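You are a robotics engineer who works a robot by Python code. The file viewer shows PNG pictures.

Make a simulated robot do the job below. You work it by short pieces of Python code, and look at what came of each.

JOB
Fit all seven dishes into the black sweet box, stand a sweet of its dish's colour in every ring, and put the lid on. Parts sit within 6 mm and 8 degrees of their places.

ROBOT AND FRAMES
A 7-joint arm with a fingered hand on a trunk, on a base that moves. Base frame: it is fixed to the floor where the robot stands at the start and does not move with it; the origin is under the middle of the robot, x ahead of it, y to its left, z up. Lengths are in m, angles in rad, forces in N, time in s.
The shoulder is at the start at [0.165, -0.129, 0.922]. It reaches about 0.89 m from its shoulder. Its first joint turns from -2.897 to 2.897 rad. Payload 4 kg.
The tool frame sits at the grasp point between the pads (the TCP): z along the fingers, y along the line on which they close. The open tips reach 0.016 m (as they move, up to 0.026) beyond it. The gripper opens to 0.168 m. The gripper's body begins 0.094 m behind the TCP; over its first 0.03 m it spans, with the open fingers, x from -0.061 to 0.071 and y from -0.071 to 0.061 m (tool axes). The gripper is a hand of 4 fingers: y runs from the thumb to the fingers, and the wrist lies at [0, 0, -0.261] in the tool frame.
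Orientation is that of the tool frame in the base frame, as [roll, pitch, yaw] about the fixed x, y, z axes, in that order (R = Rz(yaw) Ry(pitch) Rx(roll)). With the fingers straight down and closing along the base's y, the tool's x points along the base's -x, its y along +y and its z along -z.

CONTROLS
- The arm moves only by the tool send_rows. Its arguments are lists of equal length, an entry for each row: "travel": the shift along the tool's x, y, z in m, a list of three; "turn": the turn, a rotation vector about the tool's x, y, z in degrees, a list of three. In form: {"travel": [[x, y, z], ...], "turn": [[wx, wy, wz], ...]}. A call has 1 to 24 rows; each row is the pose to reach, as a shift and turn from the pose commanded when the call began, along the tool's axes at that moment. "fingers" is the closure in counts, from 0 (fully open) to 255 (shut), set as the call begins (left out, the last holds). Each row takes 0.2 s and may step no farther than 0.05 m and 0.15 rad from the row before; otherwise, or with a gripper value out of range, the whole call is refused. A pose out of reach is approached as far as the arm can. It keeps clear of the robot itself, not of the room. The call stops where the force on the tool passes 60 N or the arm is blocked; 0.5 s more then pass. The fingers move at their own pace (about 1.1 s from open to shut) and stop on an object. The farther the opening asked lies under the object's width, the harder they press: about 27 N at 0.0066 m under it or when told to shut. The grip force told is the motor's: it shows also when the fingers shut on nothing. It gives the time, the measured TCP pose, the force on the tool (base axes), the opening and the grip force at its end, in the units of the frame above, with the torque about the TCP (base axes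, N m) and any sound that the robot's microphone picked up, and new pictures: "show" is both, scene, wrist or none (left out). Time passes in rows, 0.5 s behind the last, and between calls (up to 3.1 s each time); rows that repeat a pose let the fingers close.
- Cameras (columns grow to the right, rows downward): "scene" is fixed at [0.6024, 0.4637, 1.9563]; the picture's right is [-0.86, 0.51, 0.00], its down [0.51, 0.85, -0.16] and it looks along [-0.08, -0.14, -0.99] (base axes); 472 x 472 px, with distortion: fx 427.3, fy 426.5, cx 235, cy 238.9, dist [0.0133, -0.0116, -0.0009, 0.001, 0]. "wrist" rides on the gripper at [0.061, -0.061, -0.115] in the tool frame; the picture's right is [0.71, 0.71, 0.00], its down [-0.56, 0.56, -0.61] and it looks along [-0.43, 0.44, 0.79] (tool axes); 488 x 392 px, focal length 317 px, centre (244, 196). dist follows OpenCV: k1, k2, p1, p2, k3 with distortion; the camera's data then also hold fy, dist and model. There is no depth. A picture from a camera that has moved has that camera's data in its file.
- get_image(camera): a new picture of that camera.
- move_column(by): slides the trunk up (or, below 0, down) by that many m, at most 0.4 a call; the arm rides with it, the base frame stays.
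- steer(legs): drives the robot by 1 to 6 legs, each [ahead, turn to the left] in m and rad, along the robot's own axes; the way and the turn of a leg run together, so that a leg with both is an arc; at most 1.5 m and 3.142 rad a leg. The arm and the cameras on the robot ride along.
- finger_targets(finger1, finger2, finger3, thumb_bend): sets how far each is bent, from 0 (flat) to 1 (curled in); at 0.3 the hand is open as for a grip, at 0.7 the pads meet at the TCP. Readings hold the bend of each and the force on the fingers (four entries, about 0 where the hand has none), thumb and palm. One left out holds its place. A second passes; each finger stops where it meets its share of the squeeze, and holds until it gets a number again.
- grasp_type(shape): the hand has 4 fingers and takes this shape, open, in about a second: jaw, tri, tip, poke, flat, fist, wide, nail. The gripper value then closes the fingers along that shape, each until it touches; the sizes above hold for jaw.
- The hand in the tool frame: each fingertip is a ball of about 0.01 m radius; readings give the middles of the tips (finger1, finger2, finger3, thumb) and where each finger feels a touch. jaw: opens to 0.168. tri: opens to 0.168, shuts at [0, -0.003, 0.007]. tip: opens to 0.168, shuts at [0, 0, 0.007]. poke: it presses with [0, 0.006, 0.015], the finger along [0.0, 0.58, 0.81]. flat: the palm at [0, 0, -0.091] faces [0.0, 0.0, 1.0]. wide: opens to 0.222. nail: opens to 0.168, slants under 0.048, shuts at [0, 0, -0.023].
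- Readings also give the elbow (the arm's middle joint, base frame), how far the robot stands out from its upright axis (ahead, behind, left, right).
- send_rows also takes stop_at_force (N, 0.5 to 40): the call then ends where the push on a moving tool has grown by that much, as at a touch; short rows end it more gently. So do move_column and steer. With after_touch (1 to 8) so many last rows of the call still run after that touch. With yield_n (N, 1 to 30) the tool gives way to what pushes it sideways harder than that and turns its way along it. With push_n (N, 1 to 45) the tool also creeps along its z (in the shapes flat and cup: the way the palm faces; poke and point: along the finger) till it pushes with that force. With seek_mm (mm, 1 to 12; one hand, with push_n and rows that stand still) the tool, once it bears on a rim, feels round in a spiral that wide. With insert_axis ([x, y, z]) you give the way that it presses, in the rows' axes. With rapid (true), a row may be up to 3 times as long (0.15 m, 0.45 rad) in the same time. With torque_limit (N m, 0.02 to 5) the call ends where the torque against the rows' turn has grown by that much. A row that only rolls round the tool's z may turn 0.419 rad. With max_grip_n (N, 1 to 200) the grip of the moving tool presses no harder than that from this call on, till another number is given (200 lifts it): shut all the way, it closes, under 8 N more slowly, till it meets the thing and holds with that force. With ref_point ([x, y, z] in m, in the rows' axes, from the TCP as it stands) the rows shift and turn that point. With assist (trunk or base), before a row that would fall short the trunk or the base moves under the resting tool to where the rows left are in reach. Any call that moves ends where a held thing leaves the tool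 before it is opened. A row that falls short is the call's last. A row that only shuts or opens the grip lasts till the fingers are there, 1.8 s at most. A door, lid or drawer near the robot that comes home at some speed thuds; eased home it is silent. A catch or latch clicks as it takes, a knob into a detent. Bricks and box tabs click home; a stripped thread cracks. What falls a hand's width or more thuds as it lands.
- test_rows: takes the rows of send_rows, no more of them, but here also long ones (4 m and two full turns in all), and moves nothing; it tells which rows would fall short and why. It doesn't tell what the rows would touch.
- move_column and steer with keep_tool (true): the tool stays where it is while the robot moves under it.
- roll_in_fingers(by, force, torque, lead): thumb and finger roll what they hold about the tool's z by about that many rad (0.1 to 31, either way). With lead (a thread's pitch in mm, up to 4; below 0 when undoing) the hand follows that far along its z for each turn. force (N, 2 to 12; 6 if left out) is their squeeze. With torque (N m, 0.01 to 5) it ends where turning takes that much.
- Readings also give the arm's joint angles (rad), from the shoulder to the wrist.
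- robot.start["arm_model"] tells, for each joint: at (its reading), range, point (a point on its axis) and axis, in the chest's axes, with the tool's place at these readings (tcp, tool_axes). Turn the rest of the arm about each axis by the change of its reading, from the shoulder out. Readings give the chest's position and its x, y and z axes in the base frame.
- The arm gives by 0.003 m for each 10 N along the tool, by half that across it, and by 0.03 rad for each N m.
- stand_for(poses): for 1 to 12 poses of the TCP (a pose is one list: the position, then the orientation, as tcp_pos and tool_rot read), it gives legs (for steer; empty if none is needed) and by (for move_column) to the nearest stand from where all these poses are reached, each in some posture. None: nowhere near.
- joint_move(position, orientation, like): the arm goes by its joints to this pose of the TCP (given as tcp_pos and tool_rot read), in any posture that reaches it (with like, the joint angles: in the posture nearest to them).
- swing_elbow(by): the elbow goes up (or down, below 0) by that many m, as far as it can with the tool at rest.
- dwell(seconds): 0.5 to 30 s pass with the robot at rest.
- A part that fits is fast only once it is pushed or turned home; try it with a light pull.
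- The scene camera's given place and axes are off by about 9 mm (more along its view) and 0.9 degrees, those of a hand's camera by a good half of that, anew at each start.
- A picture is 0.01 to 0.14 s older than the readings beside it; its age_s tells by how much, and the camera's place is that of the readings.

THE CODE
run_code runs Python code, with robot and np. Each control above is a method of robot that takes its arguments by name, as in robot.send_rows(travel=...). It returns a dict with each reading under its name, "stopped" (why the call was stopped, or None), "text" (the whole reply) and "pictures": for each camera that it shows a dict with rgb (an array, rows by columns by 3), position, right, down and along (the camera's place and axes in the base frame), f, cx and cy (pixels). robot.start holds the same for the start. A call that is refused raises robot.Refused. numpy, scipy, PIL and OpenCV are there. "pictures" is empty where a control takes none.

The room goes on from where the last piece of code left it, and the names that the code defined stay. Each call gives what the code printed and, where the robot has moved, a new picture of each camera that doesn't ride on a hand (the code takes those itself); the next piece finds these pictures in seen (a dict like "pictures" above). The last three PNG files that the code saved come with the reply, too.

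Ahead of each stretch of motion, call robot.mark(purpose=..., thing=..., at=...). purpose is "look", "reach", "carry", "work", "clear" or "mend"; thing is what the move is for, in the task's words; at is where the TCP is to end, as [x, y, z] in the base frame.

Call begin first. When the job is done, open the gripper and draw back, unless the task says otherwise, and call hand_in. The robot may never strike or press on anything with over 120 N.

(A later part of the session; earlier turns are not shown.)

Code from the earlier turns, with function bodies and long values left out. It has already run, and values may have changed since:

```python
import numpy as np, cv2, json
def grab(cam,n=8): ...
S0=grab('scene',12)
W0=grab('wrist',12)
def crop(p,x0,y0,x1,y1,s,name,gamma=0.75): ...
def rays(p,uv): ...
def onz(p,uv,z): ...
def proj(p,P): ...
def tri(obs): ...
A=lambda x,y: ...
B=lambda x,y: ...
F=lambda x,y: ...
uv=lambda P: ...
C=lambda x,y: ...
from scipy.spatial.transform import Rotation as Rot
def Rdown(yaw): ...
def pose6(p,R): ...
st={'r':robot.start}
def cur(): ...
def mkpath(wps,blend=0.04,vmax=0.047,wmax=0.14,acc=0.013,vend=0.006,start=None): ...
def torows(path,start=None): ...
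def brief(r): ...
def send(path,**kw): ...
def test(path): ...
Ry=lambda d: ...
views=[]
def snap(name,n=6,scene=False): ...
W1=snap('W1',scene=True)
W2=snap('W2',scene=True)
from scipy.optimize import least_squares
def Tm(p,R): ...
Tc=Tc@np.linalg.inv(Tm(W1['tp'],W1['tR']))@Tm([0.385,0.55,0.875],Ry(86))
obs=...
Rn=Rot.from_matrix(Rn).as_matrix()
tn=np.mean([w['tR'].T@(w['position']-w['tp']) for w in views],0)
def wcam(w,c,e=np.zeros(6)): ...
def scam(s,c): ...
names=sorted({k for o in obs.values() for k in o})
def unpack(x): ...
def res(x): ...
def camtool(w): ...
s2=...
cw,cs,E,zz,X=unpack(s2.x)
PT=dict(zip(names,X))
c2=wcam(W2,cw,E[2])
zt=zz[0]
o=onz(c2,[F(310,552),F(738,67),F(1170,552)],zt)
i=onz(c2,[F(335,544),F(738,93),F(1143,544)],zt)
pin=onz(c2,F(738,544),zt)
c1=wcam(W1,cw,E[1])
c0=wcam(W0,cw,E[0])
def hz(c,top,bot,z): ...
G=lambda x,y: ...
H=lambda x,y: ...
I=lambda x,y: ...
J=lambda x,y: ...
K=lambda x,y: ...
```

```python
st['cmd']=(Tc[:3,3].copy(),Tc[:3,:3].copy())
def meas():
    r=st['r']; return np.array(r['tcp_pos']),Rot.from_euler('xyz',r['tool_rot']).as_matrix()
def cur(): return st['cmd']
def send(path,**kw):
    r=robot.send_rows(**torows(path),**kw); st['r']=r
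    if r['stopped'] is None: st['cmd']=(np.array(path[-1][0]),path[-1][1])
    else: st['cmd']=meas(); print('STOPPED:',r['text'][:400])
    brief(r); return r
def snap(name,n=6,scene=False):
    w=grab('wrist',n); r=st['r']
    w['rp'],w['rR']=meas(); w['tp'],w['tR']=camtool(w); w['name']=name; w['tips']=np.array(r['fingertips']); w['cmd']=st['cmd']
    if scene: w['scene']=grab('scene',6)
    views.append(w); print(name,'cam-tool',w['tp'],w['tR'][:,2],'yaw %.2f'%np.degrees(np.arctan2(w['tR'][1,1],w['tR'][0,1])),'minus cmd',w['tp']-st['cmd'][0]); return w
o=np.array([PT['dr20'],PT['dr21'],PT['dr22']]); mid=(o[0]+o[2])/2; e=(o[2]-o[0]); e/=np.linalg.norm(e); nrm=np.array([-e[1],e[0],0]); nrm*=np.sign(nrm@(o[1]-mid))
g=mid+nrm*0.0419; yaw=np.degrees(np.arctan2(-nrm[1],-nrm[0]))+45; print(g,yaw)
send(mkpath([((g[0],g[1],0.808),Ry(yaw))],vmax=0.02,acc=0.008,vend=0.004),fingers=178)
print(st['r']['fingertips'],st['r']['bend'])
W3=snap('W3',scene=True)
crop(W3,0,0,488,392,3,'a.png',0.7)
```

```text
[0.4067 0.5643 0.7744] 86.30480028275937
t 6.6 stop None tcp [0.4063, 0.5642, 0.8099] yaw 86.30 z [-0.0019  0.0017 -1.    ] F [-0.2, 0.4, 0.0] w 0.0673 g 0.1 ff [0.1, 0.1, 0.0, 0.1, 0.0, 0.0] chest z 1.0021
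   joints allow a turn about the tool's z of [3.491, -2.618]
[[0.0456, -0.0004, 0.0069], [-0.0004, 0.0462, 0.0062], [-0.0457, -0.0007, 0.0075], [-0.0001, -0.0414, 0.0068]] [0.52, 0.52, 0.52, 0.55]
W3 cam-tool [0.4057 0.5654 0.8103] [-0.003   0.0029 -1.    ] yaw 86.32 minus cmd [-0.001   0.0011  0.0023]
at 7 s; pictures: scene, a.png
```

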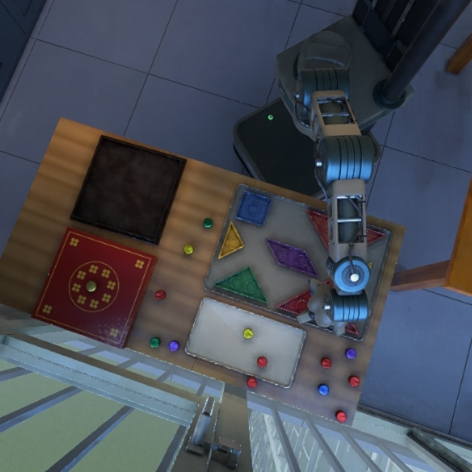

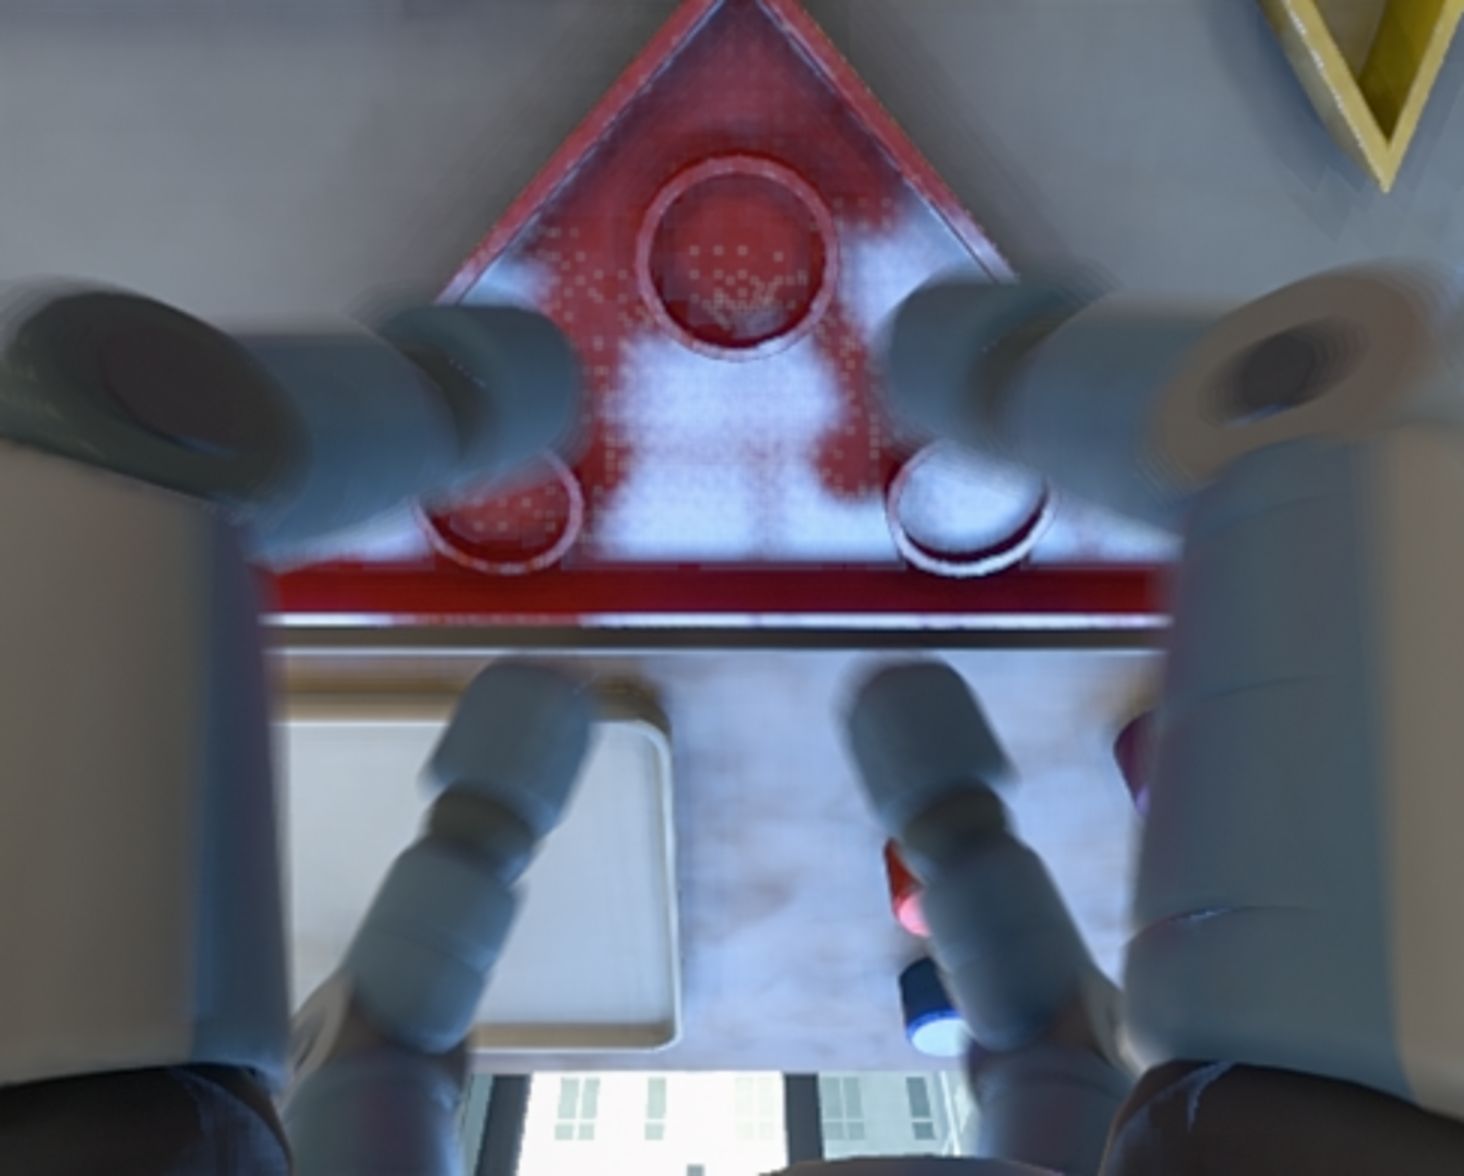

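```python
views.pop()
W3=snap('W3',scene=True)
crop(W3,0,0,488,392,3,'a.png',0.7)
print(robot.test_rows(travel=[[0,0,0]],turn=[[0,0,0]]))
```

```text
W3 cam-tool [0.4057 0.5654 0.8103] [-0.003   0.0029 -1.    ] yaw 86.32 minus cmd [-0.001   0.0011  0.0023]
{'stopped': None, 'text': 'every row is in reach\nfingertips at the last pose, as now bent (base frame): [[0.367, 0.567, 0.802], [0.41, 0.605, 0.802], [0.447, 0.562, 0.802], [0.405, 0.529, 0.802]]', 'every row is in reach': '', 'fingertips at the last pose, as now bent (base frame)': [[0.367, 0.567, 0.802], [0.41, 0.605, 0.802], [0.447, 0.562, 0.802], [0.405, 0.529, 0.802]], 'pictures': {}}
at 7 s; pictures: scene, a.png
```

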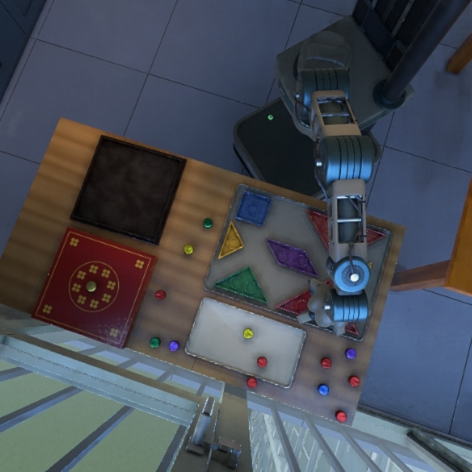

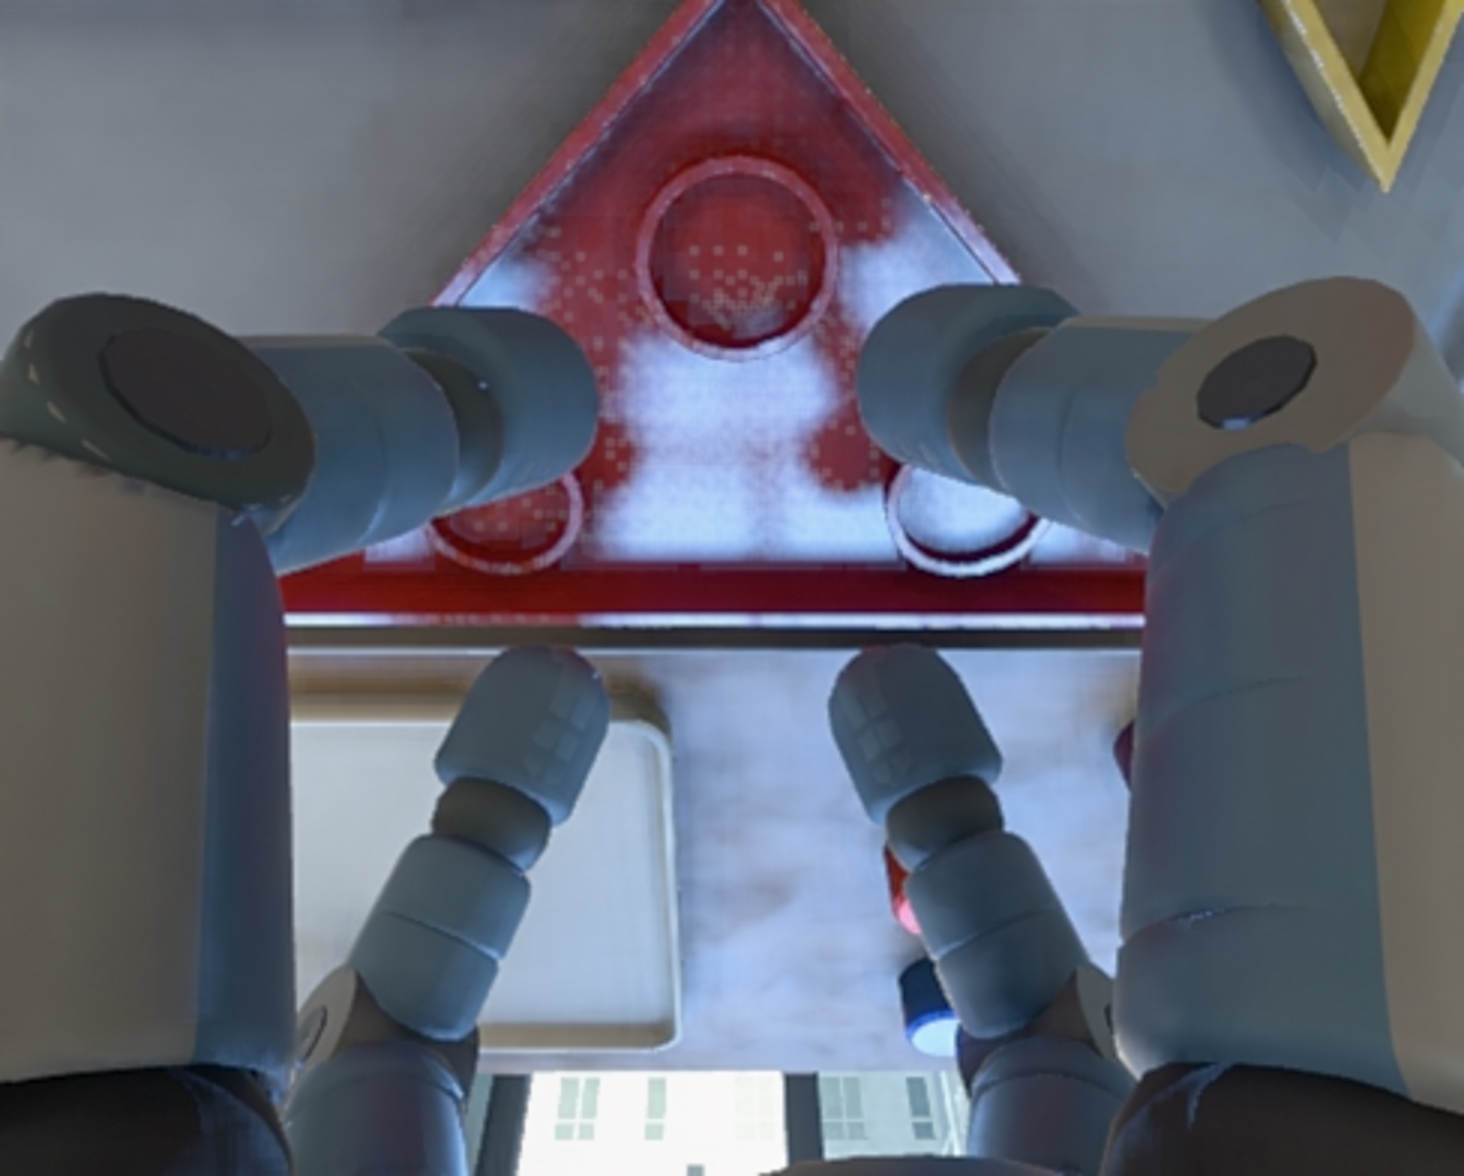

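```python
def tcam(c):  # wrist camera in the tool frame
    Rc=Rot.from_rotvec(c[3:6]).as_matrix()@Rn
    return dict(position=tn+c[:3],right=Rc[:,0],down=Rc[:,1],along=Rc[:,2],f=316.8,cx=244.,cy=196.)
def onplane(cam,uvp,n,d=0):
    r=rays(cam,uvp); n=np.array(n,float); t=(d-cam['position']@n)/(r@n); return cam['position']+r*t[:,None]
ct=tcam(cw)
print('f2 closed',onplane(ct,[F(893,700),F(935,785),F(945,822),F(965,870),F(1025,990)],[1,0,0]))
print('f3 closed',onplane(ct,[F(548,700),F(500,785),F(490,822),F(470,870),F(415,990)],[0,1,0]))
print('f2 open',onplane(ct,[F(1062,840),F(1075,895),F(1078,940),F(1078,1030)],[1,0,0]))
print('f3 open',onplane(ct,[F(380,840),F(362,895),F(358,940),F(355,1030)],[0,1,0]))
print(proj(ct,[[0.04,0,0.007],[0,0.04,0.007],[-0.04,0,0.007],[0,-0.036,0.007]])*3)
crop(W3,130,200,370,360,6,'a.png',0.6)
crop(W3,110,80,380,190,5,'b.png',0.6)
```

```text
f2 closed [[ 0.      0.0372 -0.0028]
 [ 0.      0.045  -0.0162]
 [ 0.      0.0456 -0.023 ]
 [ 0.      0.0484 -0.0302]
 [ 0.      0.0576 -0.0453]]
f3 closed [[-0.0458  0.      0.003 ]
 [-0.0553 -0.     -0.0103]
 [-0.0556  0.     -0.0178]
 [-0.0581  0.     -0.0257]
 [-0.0653 -0.     -0.0426]]
f2 open [[ 0.      0.0872 -0.0038]
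 [ 0.      0.085  -0.0168]
 [ 0.      0.0803 -0.0275]
 [ 0.      0.0706 -0.0462]]
f3 open [[-0.0984  0.      0.0015]
 [-0.0975  0.     -0.0114]
 [-0.0922  0.     -0.0229]
 [-0.0815  0.     -0.0427]]
[[940.3002 367.2516]
 [895.7444 668.6758]
 [572.3009 667.2565]
 [554.1192 384.4286]]
at 7 s; pictures: a.png, b.png
```

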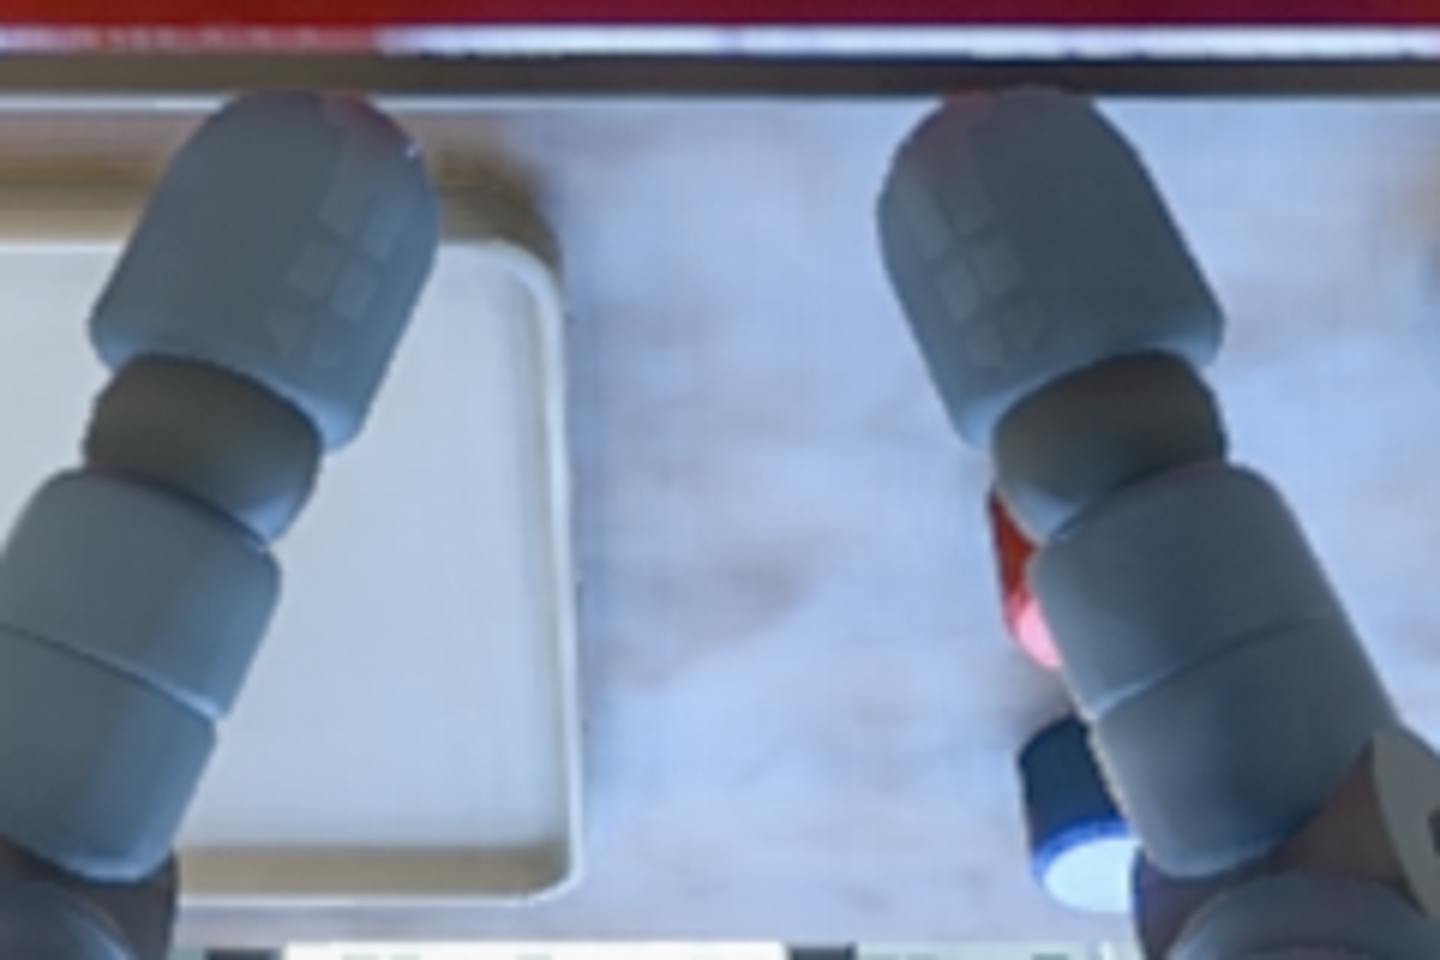

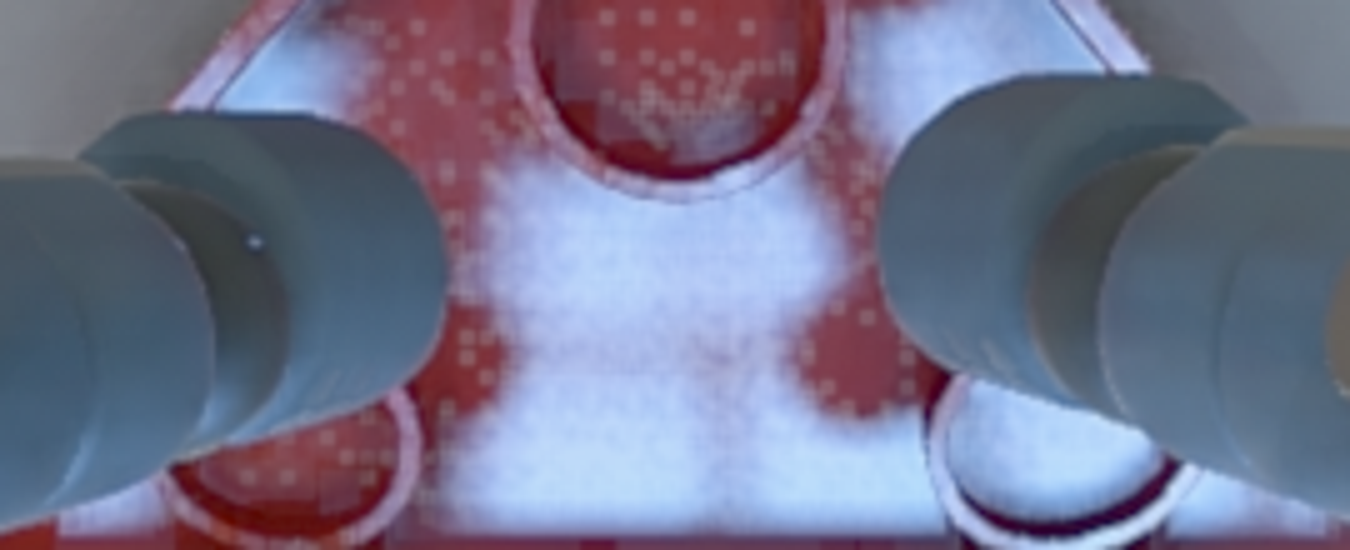

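```python
p,R=cur()
send([(p-[0,0,d],R) for d in (0.003,0.006,0.008)])
print(st['r']['fingertips'],st['r']['bend'])
W4=snap('W4',scene=True)
crop(W4,0,0,488,392,3,'a.png',0.7)
```

```text
t 7.8 stop None tcp [0.4053, 0.5644, 0.7998] yaw 86.30 z [-0.0019  0.0017 -1.    ] F [0.0, -0.6, 0.6] w 0.0498 g 0.1 ff [0.0, 0.1, 0.0, 0.1, 0.0, 0.0] chest z 1.0021
   joints allow a turn about the tool's z of [3.491, -2.618]
[[0.0352, -0.0001, 0.0068], [0.0002, 0.0352, 0.0067], [-0.0353, 0.0003, 0.0071], [0.0003, -0.0339, 0.0072]] [0.58, 0.58, 0.58, 0.58]
W4 cam-tool [0.4049 0.5651 0.7993] [-0.0011  0.0018 -1.    ] yaw 86.29 minus cmd [-0.0018  0.0008 -0.0007]
at 8 s; pictures: scene, a.png
```

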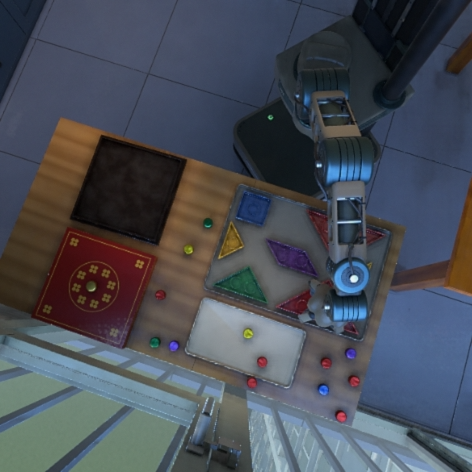

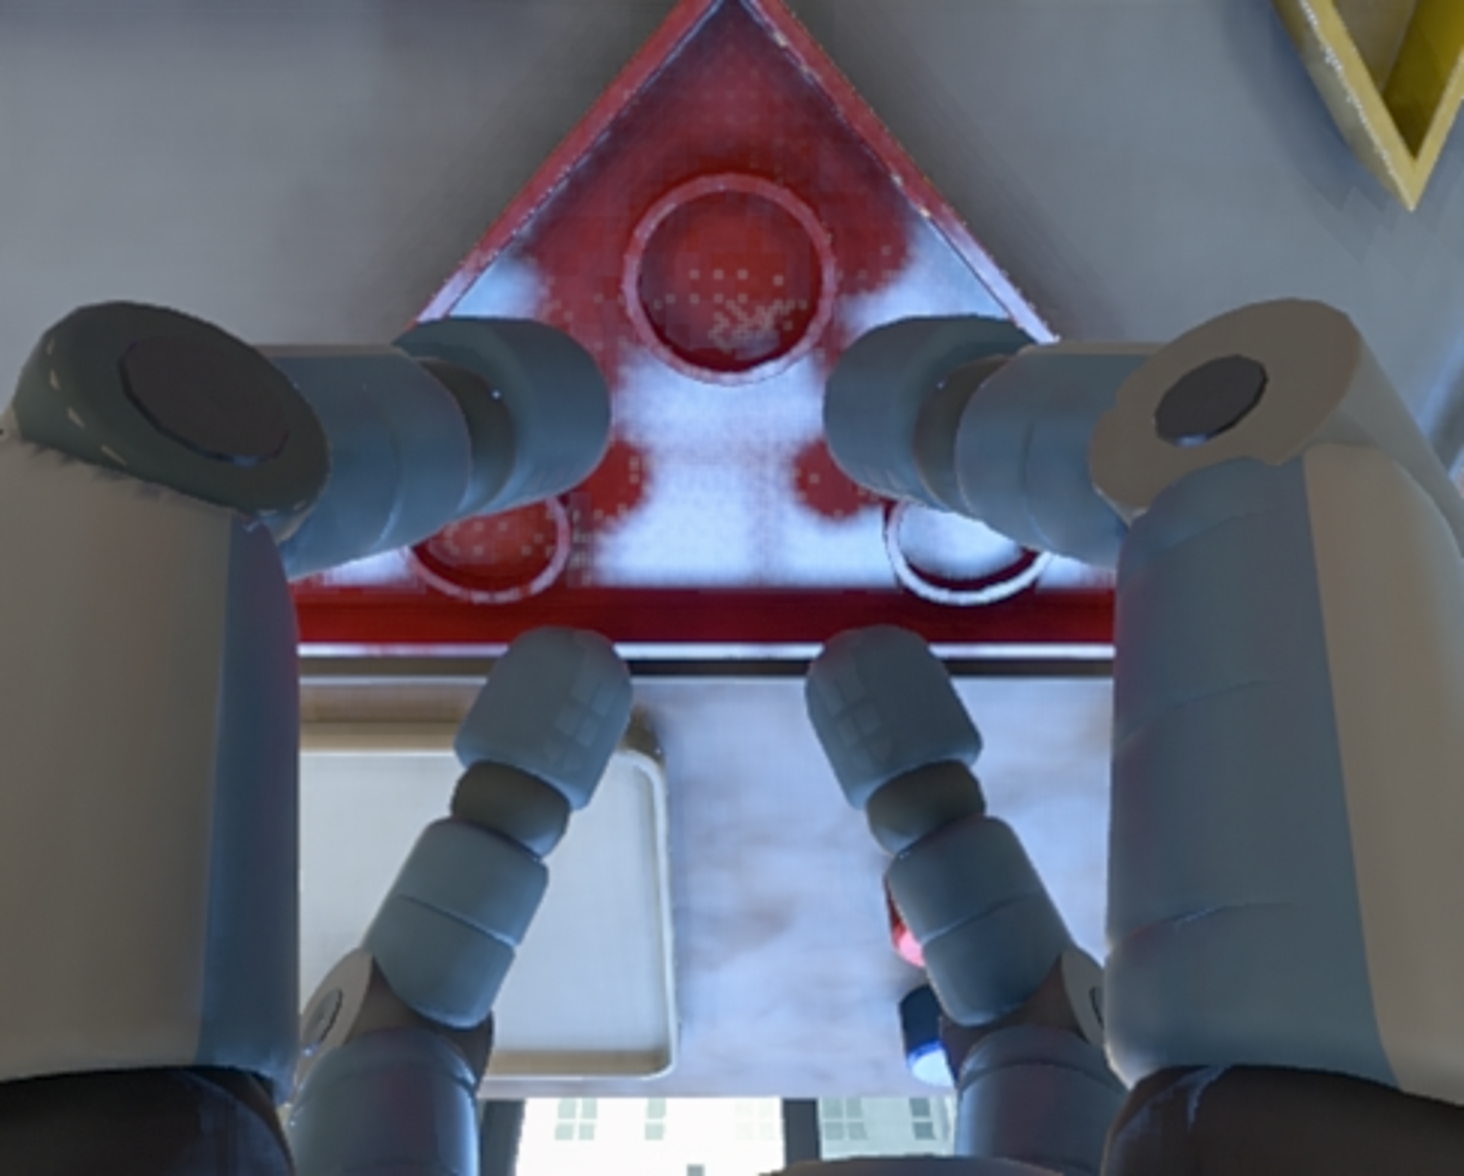

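```python
crop(W4,140,200,340,290,7,'a.png',0.6)
crop(W4,120,90,360,190,6,'b.png',0.6)
crop(W2,80,250,400,330,5,'c.png',0.6)
```

```text
at 8 s; pictures: a.png, b.png, c.png
```

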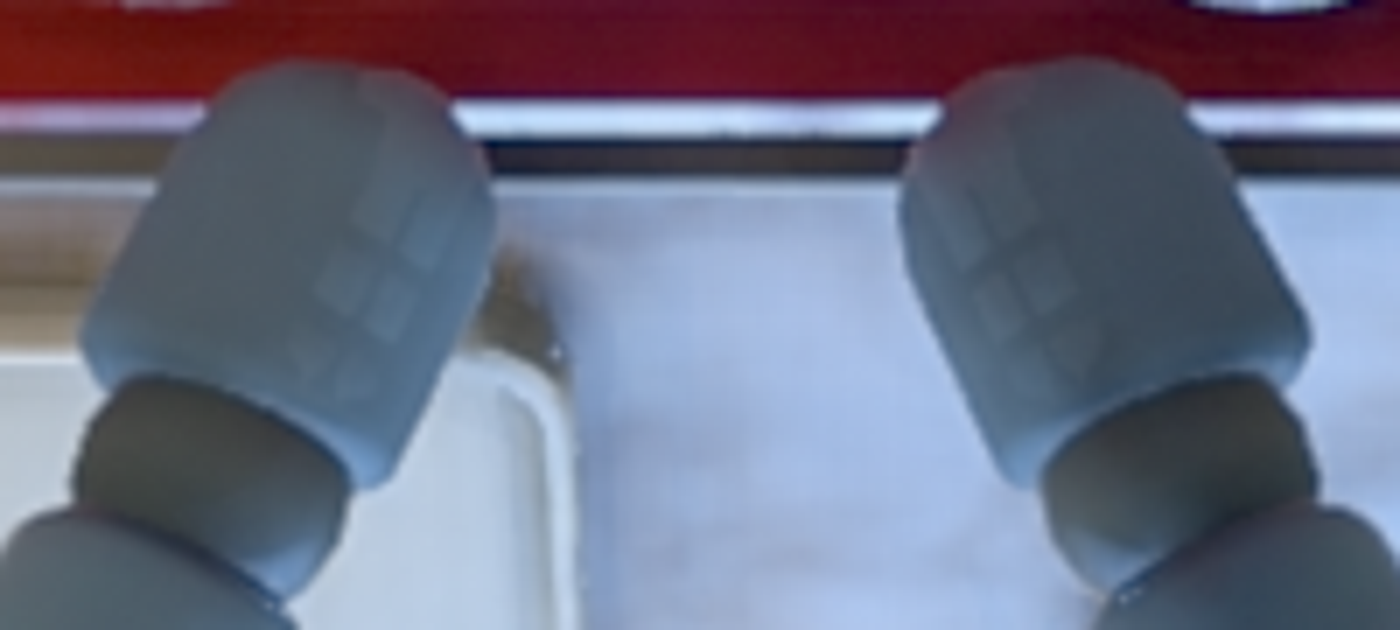

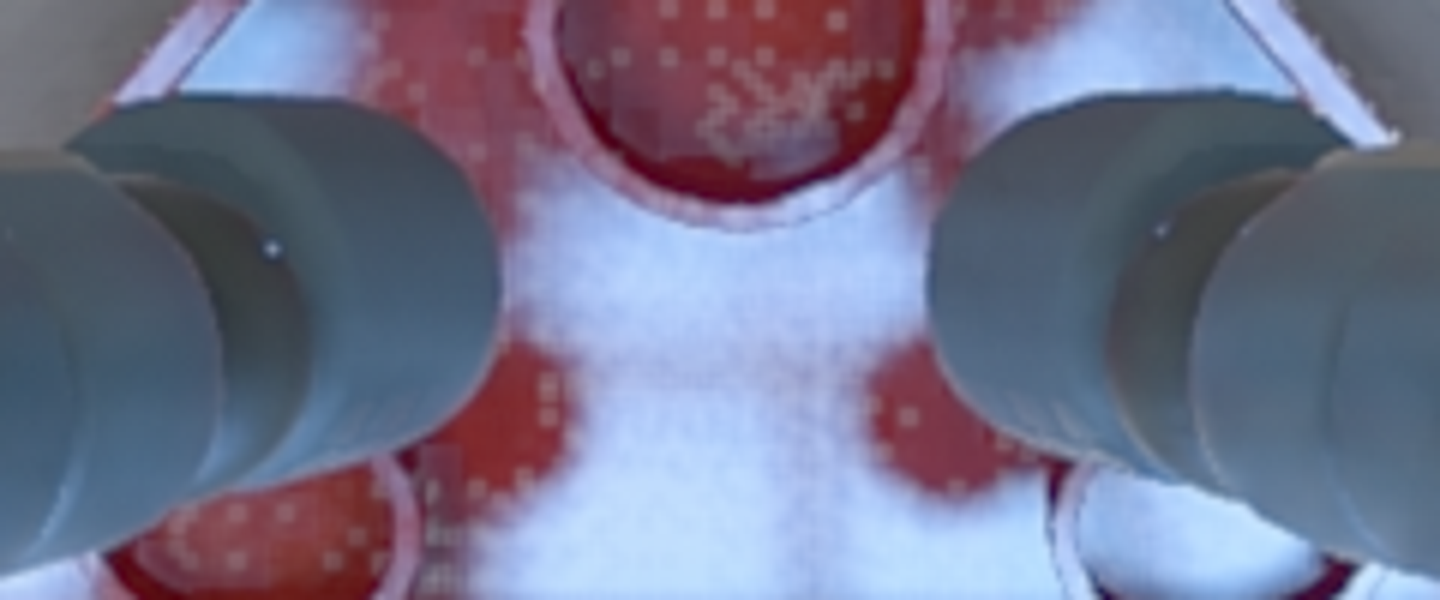

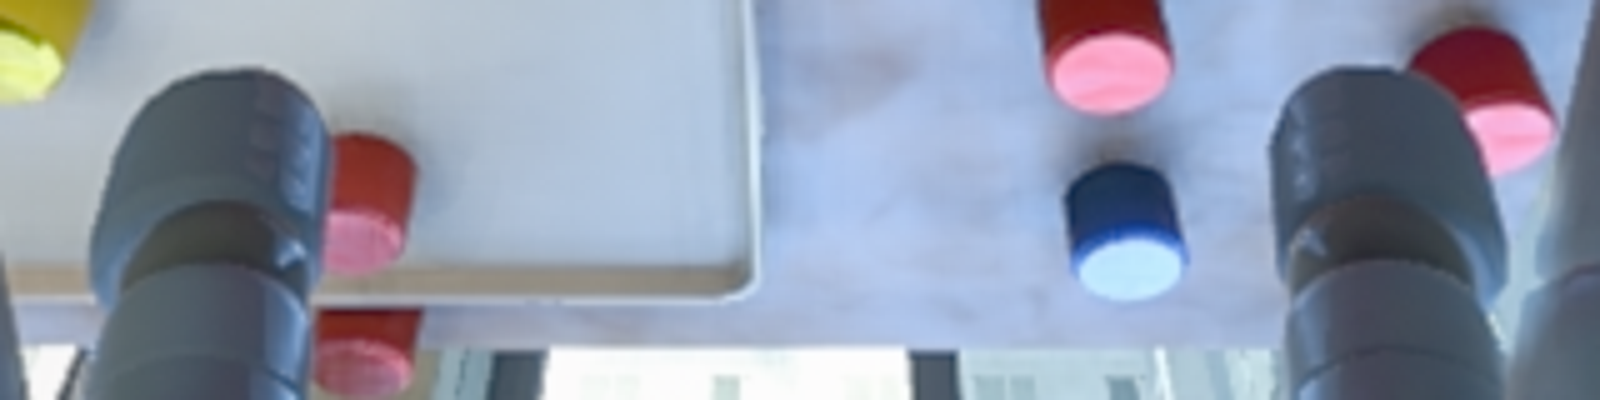

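```python
a_=lambda x,y:(140+x/7,200+y/7); b_=lambda x,y:(120+x/6,90+y/6); c_=lambda x,y:(80+x/5,250+y/5)
sil=[(0,[b_(*q) for q in [(1200,91),(1100,97),(1020,118),(960,175),(928,270),(940,360),(990,420),(1080,462),(1160,488)]],W4['tips'][0],0),
(1,[a_(*q) for q in [(1290,280),(1240,182),(1190,105),(1140,70),(1075,56),(1000,68),(940,105),(905,165),(897,215),(915,290),(960,385),(995,455)]],W4['tips'][1],0),
(2,[a_(*q) for q in [(100,290),(160,180),(210,105),(260,68),(315,58),(400,70),(455,105),(490,170),(498,220),(478,290),(430,385),(397,455)]],W4['tips'][2],0),
(3,[b_(*q) for q in [(220,96),(330,99),(400,122),(465,180),(502,275),(490,360),(435,428),(340,467),(250,490)]],W4['tips'][3],0),
(1,[c_(*q) for q in [(1272,220),(1269,150),(1290,100),(1335,68),(1390,68),(1440,90),(1475,145),(1497,210)]],W2['tips'][1],1),
(2,[c_(*q) for q in [(328,220),(331,150),(310,100),(265,70),(210,70),(160,92),(120,148),(98,210)]],W2['tips'][2],1)]
dirs=np.array([[1,0,0],[0,1,0],[-1,0,0],[0,-1,0]],float)
def tipres(cw,q):
    rho,fil,end,dr,s0,s1=q; cam=tcam(cw); out=[]
    for i,pts,tip,op in sil:
        s=(s0,s1)[op]; ax=np.array([0,0,np.cos(s)])-dirs[i]*np.sin(s); nn=dirs[i]*np.cos(s)+np.array([0,0,np.sin(s)])
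        c=dirs[i]*(tip@dirs[i])+[0,0,0.007]+nn*dr
        r=rays(cam,pts); t0=(c-cam['position'])@r.T; ts=t0[:,None]+np.linspace(-0.03,0.015,226)
        P=cam['position']+r[:,None]*ts[...,None]-c; h=P@ax; rad=np.linalg.norm(P-h[...,None]*ax,axis=2)
        d1=rad-(rho-fil); d2=np.maximum(h-(end-fil),-0.016-h)
        sd=np.minimum(np.maximum(d1,d2),0)+np.hypot(np.maximum(d1,0),np.maximum(d2,0))-fil
        out.append(sd.min(1)/0.0003)
    return np.concatenate(out)
def r_(x): return np.r_[tipres(x[:6],x[6:]),(x[3:6]-cw[3:])/0.002,x[:3]/0.005,(x[8]-0.0095)/0.003,x[9]/0.001]
s3=least_squares(r_,np.r_[cw,0.011,0.008,0.009,0,0.45,-0.3],x_scale=[.001]*10+[.05]*2)
print(s3.x,np.sqrt(np.mean(s3.fun**2)),tn+s3.x[:3]); print(np.sqrt(np.diag(np.linalg.inv(s3.jac.T@s3.jac))))
```

```text
[ 0.005   0.0009  0.0059  0.0007  0.0011 -0.001   0.0122  0.0124  0.011   0.0028  0.5603 -0.2969] 0.9191253171321162 [ 0.0636 -0.0603 -0.1105]
[0.0006 0.0006 0.0007 0.0017 0.0017 0.001  0.0001 0.0006 0.0004 0.0005 0.0164 0.0449]
at 8 s; pictures: none, as the robot has not moved
```

```python
obs['W3']={'dy22':F(1385,193),'qr20':F(737,259),'qr21':F(970,512)}
obs['W4']={'dy22':F(1412,212),'qr20':F(730,280)}
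obs['W2'].update({'qr20':H(781,415),'qr21':H(1077,711),'qr22':H(485,710)})
obs['W1'].update({'qr22':F(1145,724),'dg1':J(765,812)})
names=sorted({k for o in obs.values() for k in o})
X0=np.array([PT[n] if n in PT else onz(c2,obs['W2'][n],0.765) for n in names])
NV=5
def unpack(x): return x[:6],x[6:12],x[12:12+6*NV].reshape(NV,6),x[12+6*NV:16+6*NV],x[16+6*NV:22+6*NV],x[22+6*NV:].reshape(-1,3)
def res(x):
    cw,cs,E,zz,q,X=unpack(x); r=[cw[:3]/0.005,cw[3:]/0.006,cs[:3]/0.008,cs[3:]/0.01,(E[:,:3]/0.0005).ravel(),(E[:,3:]/0.001).ravel()]
    for vn,o in obs.items():
        cam=scam(S0,cs) if vn=='S' else wcam(views[int(vn[1])],cw,E[int(vn[1])])
        idx=[names.index(k) for k in o]
        sg=np.array([ (0.8 if k[0]=='d' else 0.3) if vn=='S' else 0.5 for k in o])[:,None]
        r.append(((proj(cam,X[idx])-np.array(list(o.values())))/sg).ravel())
    r.append([(P[2]-zz['dstq'.index(n[0])])/0.0003 for n,P in zip(names,X) if n[0] in 'dstq'])
    r.append(tipres(cw,q)*0.7); r.append([(q[2]-0.0095)/0.003,q[3]/0.002])
    return np.concatenate(r)
sol=least_squares(res,np.r_[s3.x[:6],cs,np.zeros(6*NV),0.77,0.77,0.772,0.76,s3.x[6:],X0.ravel()],loss='soft_l1',x_scale=0.001,max_nfev=40)
cw,cs,E,zz,q,X=unpack(sol.x);print('cw',cw,'\ncs',cs,'\n',E,zz,q,np.sqrt(np.mean(sol.fun**2)))
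PT=dict(zip(names,X))
o=np.array([PT['dr20'],PT['dr21'],PT['dr22']]); mid=(o[0]+o[2])/2; e=(o[2]-o[0]); print(np.linalg.norm(e)); e/=np.linalg.norm(e); nrm=np.array([-e[1],e[0],0]); nrm*=np.sign(nrm@(o[1]-mid))
g=mid+nrm*0.0419; yaw=np.degrees(np.arctan2(-nrm[1],-nrm[0]))+45; print(g,yaw,'tool now',W4['tp']+E[4,:3],cur()[0])
```

```text
cw [ 0.0052  0.0006  0.0054  0.0014  0.0018 -0.0018] 
cs [ 0.0065 -0.0036  0.0043 -0.0041 -0.0023  0.006 ] 
 [[-0.0004 -0.0001 -0.     -0.0001  0.0002  0.0001]
 [ 0.0002  0.0004  0.0003  0.0001 -0.0007  0.0008]
 [-0.0001  0.0001 -0.0002 -0.0002  0.0002 -0.0003]
 [ 0.0002 -0.001  -0.001  -0.0002 -0.0001  0.0001]
 [ 0.      0.0002  0.0005  0.0001  0.0001 -0.0001]] [0.7692 0.7689 0.773  0.7596] [ 0.0122  0.0122  0.011   0.0031  0.5628 -0.2807] 0.5766760602194926
0.23729664966095185
[0.4022 0.5649 0.7692] 86.121284164733 tool now [0.405  0.5653 0.7998] [0.4067 0.5643 0.8   ]
at 8 s; pictures: none, as the robot has not moved
```

```python
R=Ry(86.1)
zs=[0.795,0.789,0.784,0.780,0.7775,0.776,0.7745,0.773,0.7715,0.770,0.7685,0.767]
xy0=cur()[0][:2]; xy=np.array([0.4035,0.5645])
path=[(np.r_[xy0+(xy-xy0)*min(1,(i+1)/2),z],R) for i,z in enumerate(zs)]
r=send(path,stop_at_force=2.5)
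print(r['text'])
W5=snap('W5')
crop(W5,0,0,488,392,3,'a.png',0.7)
```

```text
STOPPED: clock: 10.2
tcp_pos: [0.4031, 0.565, 0.7753]
tool_rot: [3.14, -0.001, 3.077]
force: [-0.4, -0.2, 0.8]
moment: [-0.03, 0.01, 0.04]
gripper_width: 0.0498
gripper_force: 0.1
shape: jaw
bend: [0.58, 0.58, 0.58, 0.58]
finger forces: [0.0, 0.0, 0.0, 0.0, 0.9, 0.0]
fingertips: [[0.0352, -0.0001, 0.0068], [0.0002, 0.0352, 0.0067], [-0.0353, 0.0003, 0.0071], [0.0, -0.0338, 0.0073]]
touch: [-, -, -, [-0.000
t 10.2 stop stopped in row 9: the force on the tool changed by as much as was asked; the commanded pose now lies on the row's line, as far along as the tool got tcp [0.4031, 0.565, 0.7753] yaw 86.30 z [-0.0009  0.0017 -1.    ] F [-0.4, -0.2, 0.8] w 0.0498 g 0.1 ff [0.0, 0.0, 0.0, 0.0, 0.9, 0.0] chest z 1.0021
   touch [None, None, None, [-0.0009, -0.0357, 0.0186]]
   joints allow a turn about the tool's z of [3.491, -2.618]
   stopped in row 9 the force on the tool changed by as much as was asked; the commanded pose now lies on the row's line, as far along as the tool got
clock: 10.2
tcp_pos: [0.4031, 0.565, 0.7753]
tool_rot: [3.14, -0.001, 3.077]
force: [-0.4, -0.2, 0.8]
moment: [-0.03, 0.01, 0.04]
gripper_width: 0.0498
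gripper_force: 0.1
shape: jaw
bend: [0.58, 0.58, 0.58, 0.58]
finger forces: [0.0, 0.0, 0.0, 0.0, 0.9, 0.0]
fingertips: [[0.0352, -0.0001, 0.0068], [0.0002, 0.0352, 0.0067], [-0.0353, 0.0003, 0.0071], [0.0, -0.0338, 0.0073]]
touch: [-, -, -, [-0.0009, -0.0357, 0.0186]]
joint angles: [-0.829, -0.258, 0.902, 1.145, -0.003, 1.093, -0.415]
elbow: [0.2786, 0.3221, 1.1379]
joints allow a turn about the tool's z of: [3.491, -2.618]
trunk travel left (down, up): [-0.486, 0.104]
robot x, y, heading: [-0.0022, -0.0013, -0.002]
stands out: [0.485, 0.255, 0.646, 0.267]
chest position: [-0.0004, -0.0003, 1.0021]
chest axes: [[1.0, 0.0, 0.0], [0.0, 1.0, -0.0002], [0.0, 0.0002, 1.0]]
stopped in row 9: the force on the tool changed by as much as was asked; the commanded pose now lies on the row's line, as far along as the tool got
W5 cam-tool [0.4036 0.5662 0.7759] [-0.0001  0.0046 -1.    ] yaw 86.35 minus cmd [0.0005 0.0012 0.0006]
at 10 s; pictures: scene, a.png
```

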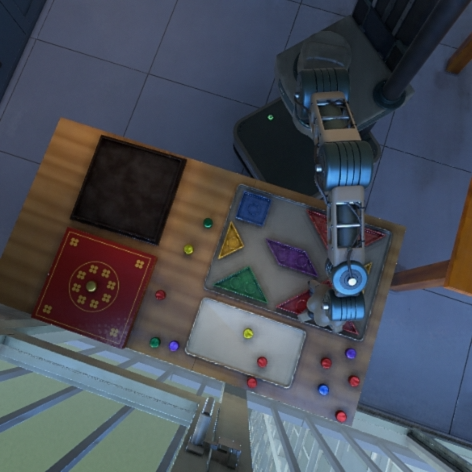

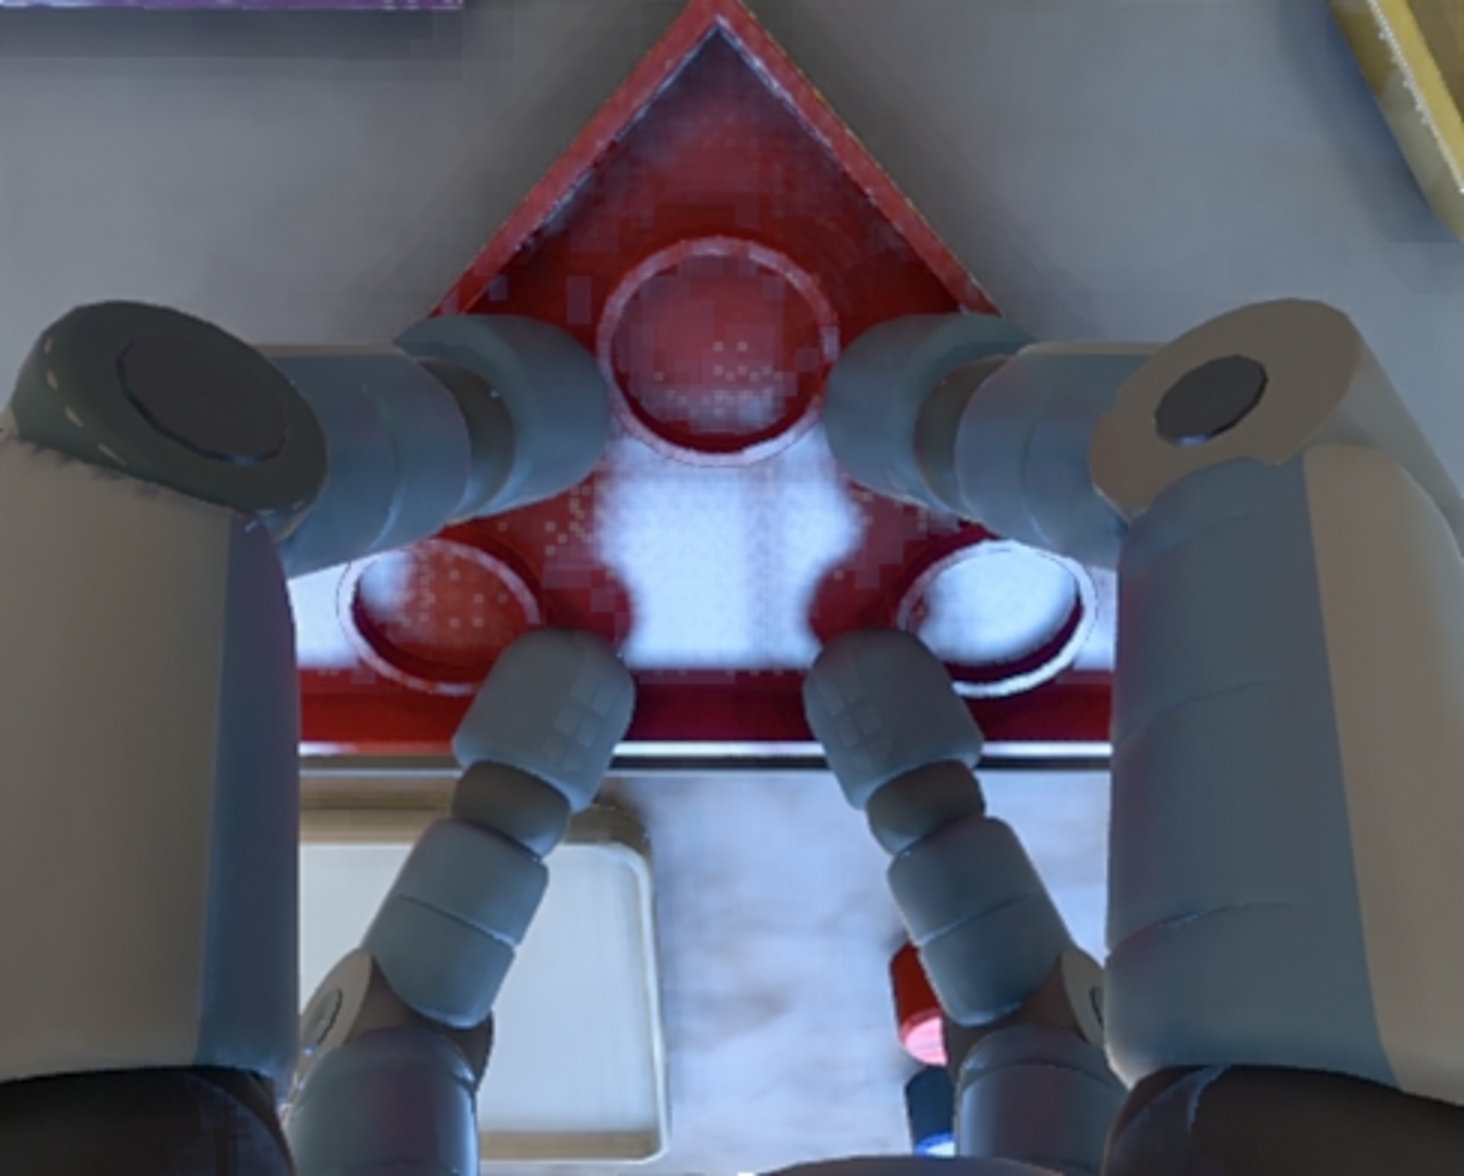

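```python
import re
def send(path,**kw):
    p0,R0=cur()
    r=robot.send_rows(**torows(path),**kw); st['r']=r
    if r['stopped'] is None: st['cmd']=(np.array(path[-1][0]),path[-1][1])
    else:
        pm,Rm=meas()
        if "row's line" in r['stopped']:
            P=np.array([p0]+[q[0] for q in path]); best=None
            for i in range(len(path)):
                d=P[i+1]-P[i]; t=np.clip((pm-P[i])@d/max(d@d,1e-12),0,1); x=P[i]+t*d; e=np.linalg.norm(x-pm)
                if best is None or e<best[0]: best=(e,x,path[i][1])
            st['cmd']=(best[1],best[2])
        else: st['cmd']=(pm,Rm)
    brief(r); return r
def brief(r):
    R=Rot.from_euler('xyz',r['tool_rot']).as_matrix()
    print('t',r['clock'],'stop',(r['stopped'] or '')[:150],'| tcp',r['tcp_pos'],'yaw %.2f'%np.degrees(np.arctan2(R[1,1],R[0,1])),'z',R[:2,2].round(4),'F',r['force'],'w',r['gripper_width'],'g',r['gripper_force'],'ff',r['finger forces'][:5])
    for k in r:
        if k not in robot.start and k not in('taken',) and not k.startswith(('stopped','joints allow')): print('  ',k,r[k])
st['cmd']=(np.array([0.4035,0.5645,0.7752]),Ry(86.1))
robot.mark(purpose='reach',thing='red dish',at=[0.4035,0.5645,0.7755])
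p,R=cur()
r=send([(p+[0,0,0.0003],R)]*3,fingers=164)
print(r['fingertips'],r['bend'])
W6=snap('W6')
crop(W6,0,0,488,392,3,'a.png',0.7)
```

```text
t 11.4 stop  | tcp [0.4044, 0.5656, 0.7769] yaw 86.18 z [-0.0008  0.0037] F [0.4, -0.6, 2.2] w 0.0601 g 0.0 ff [0.0, 3.1, 2.5, 0.1, 0.0]
   mean force [0.51, 0.25, 1.24]
   touch [None, [0.0057, 0.0432, 0.0137], [-0.0438, -0.0051, 0.014], None]
[[0.0397, -0.0004, 0.0064], [0.0004, 0.0389, 0.0069], [-0.0387, 0.0003, 0.0058], [-0.0004, -0.0388, 0.0075]] [0.56, 0.56, 0.56, 0.56]
W6 cam-tool [0.402 0.566 0.776] [-0.0008  0.0034 -1.    ] yaw 86.26 minus cmd [-0.0015  0.0015  0.0005]
at 11 s; pictures: scene, a.png
```

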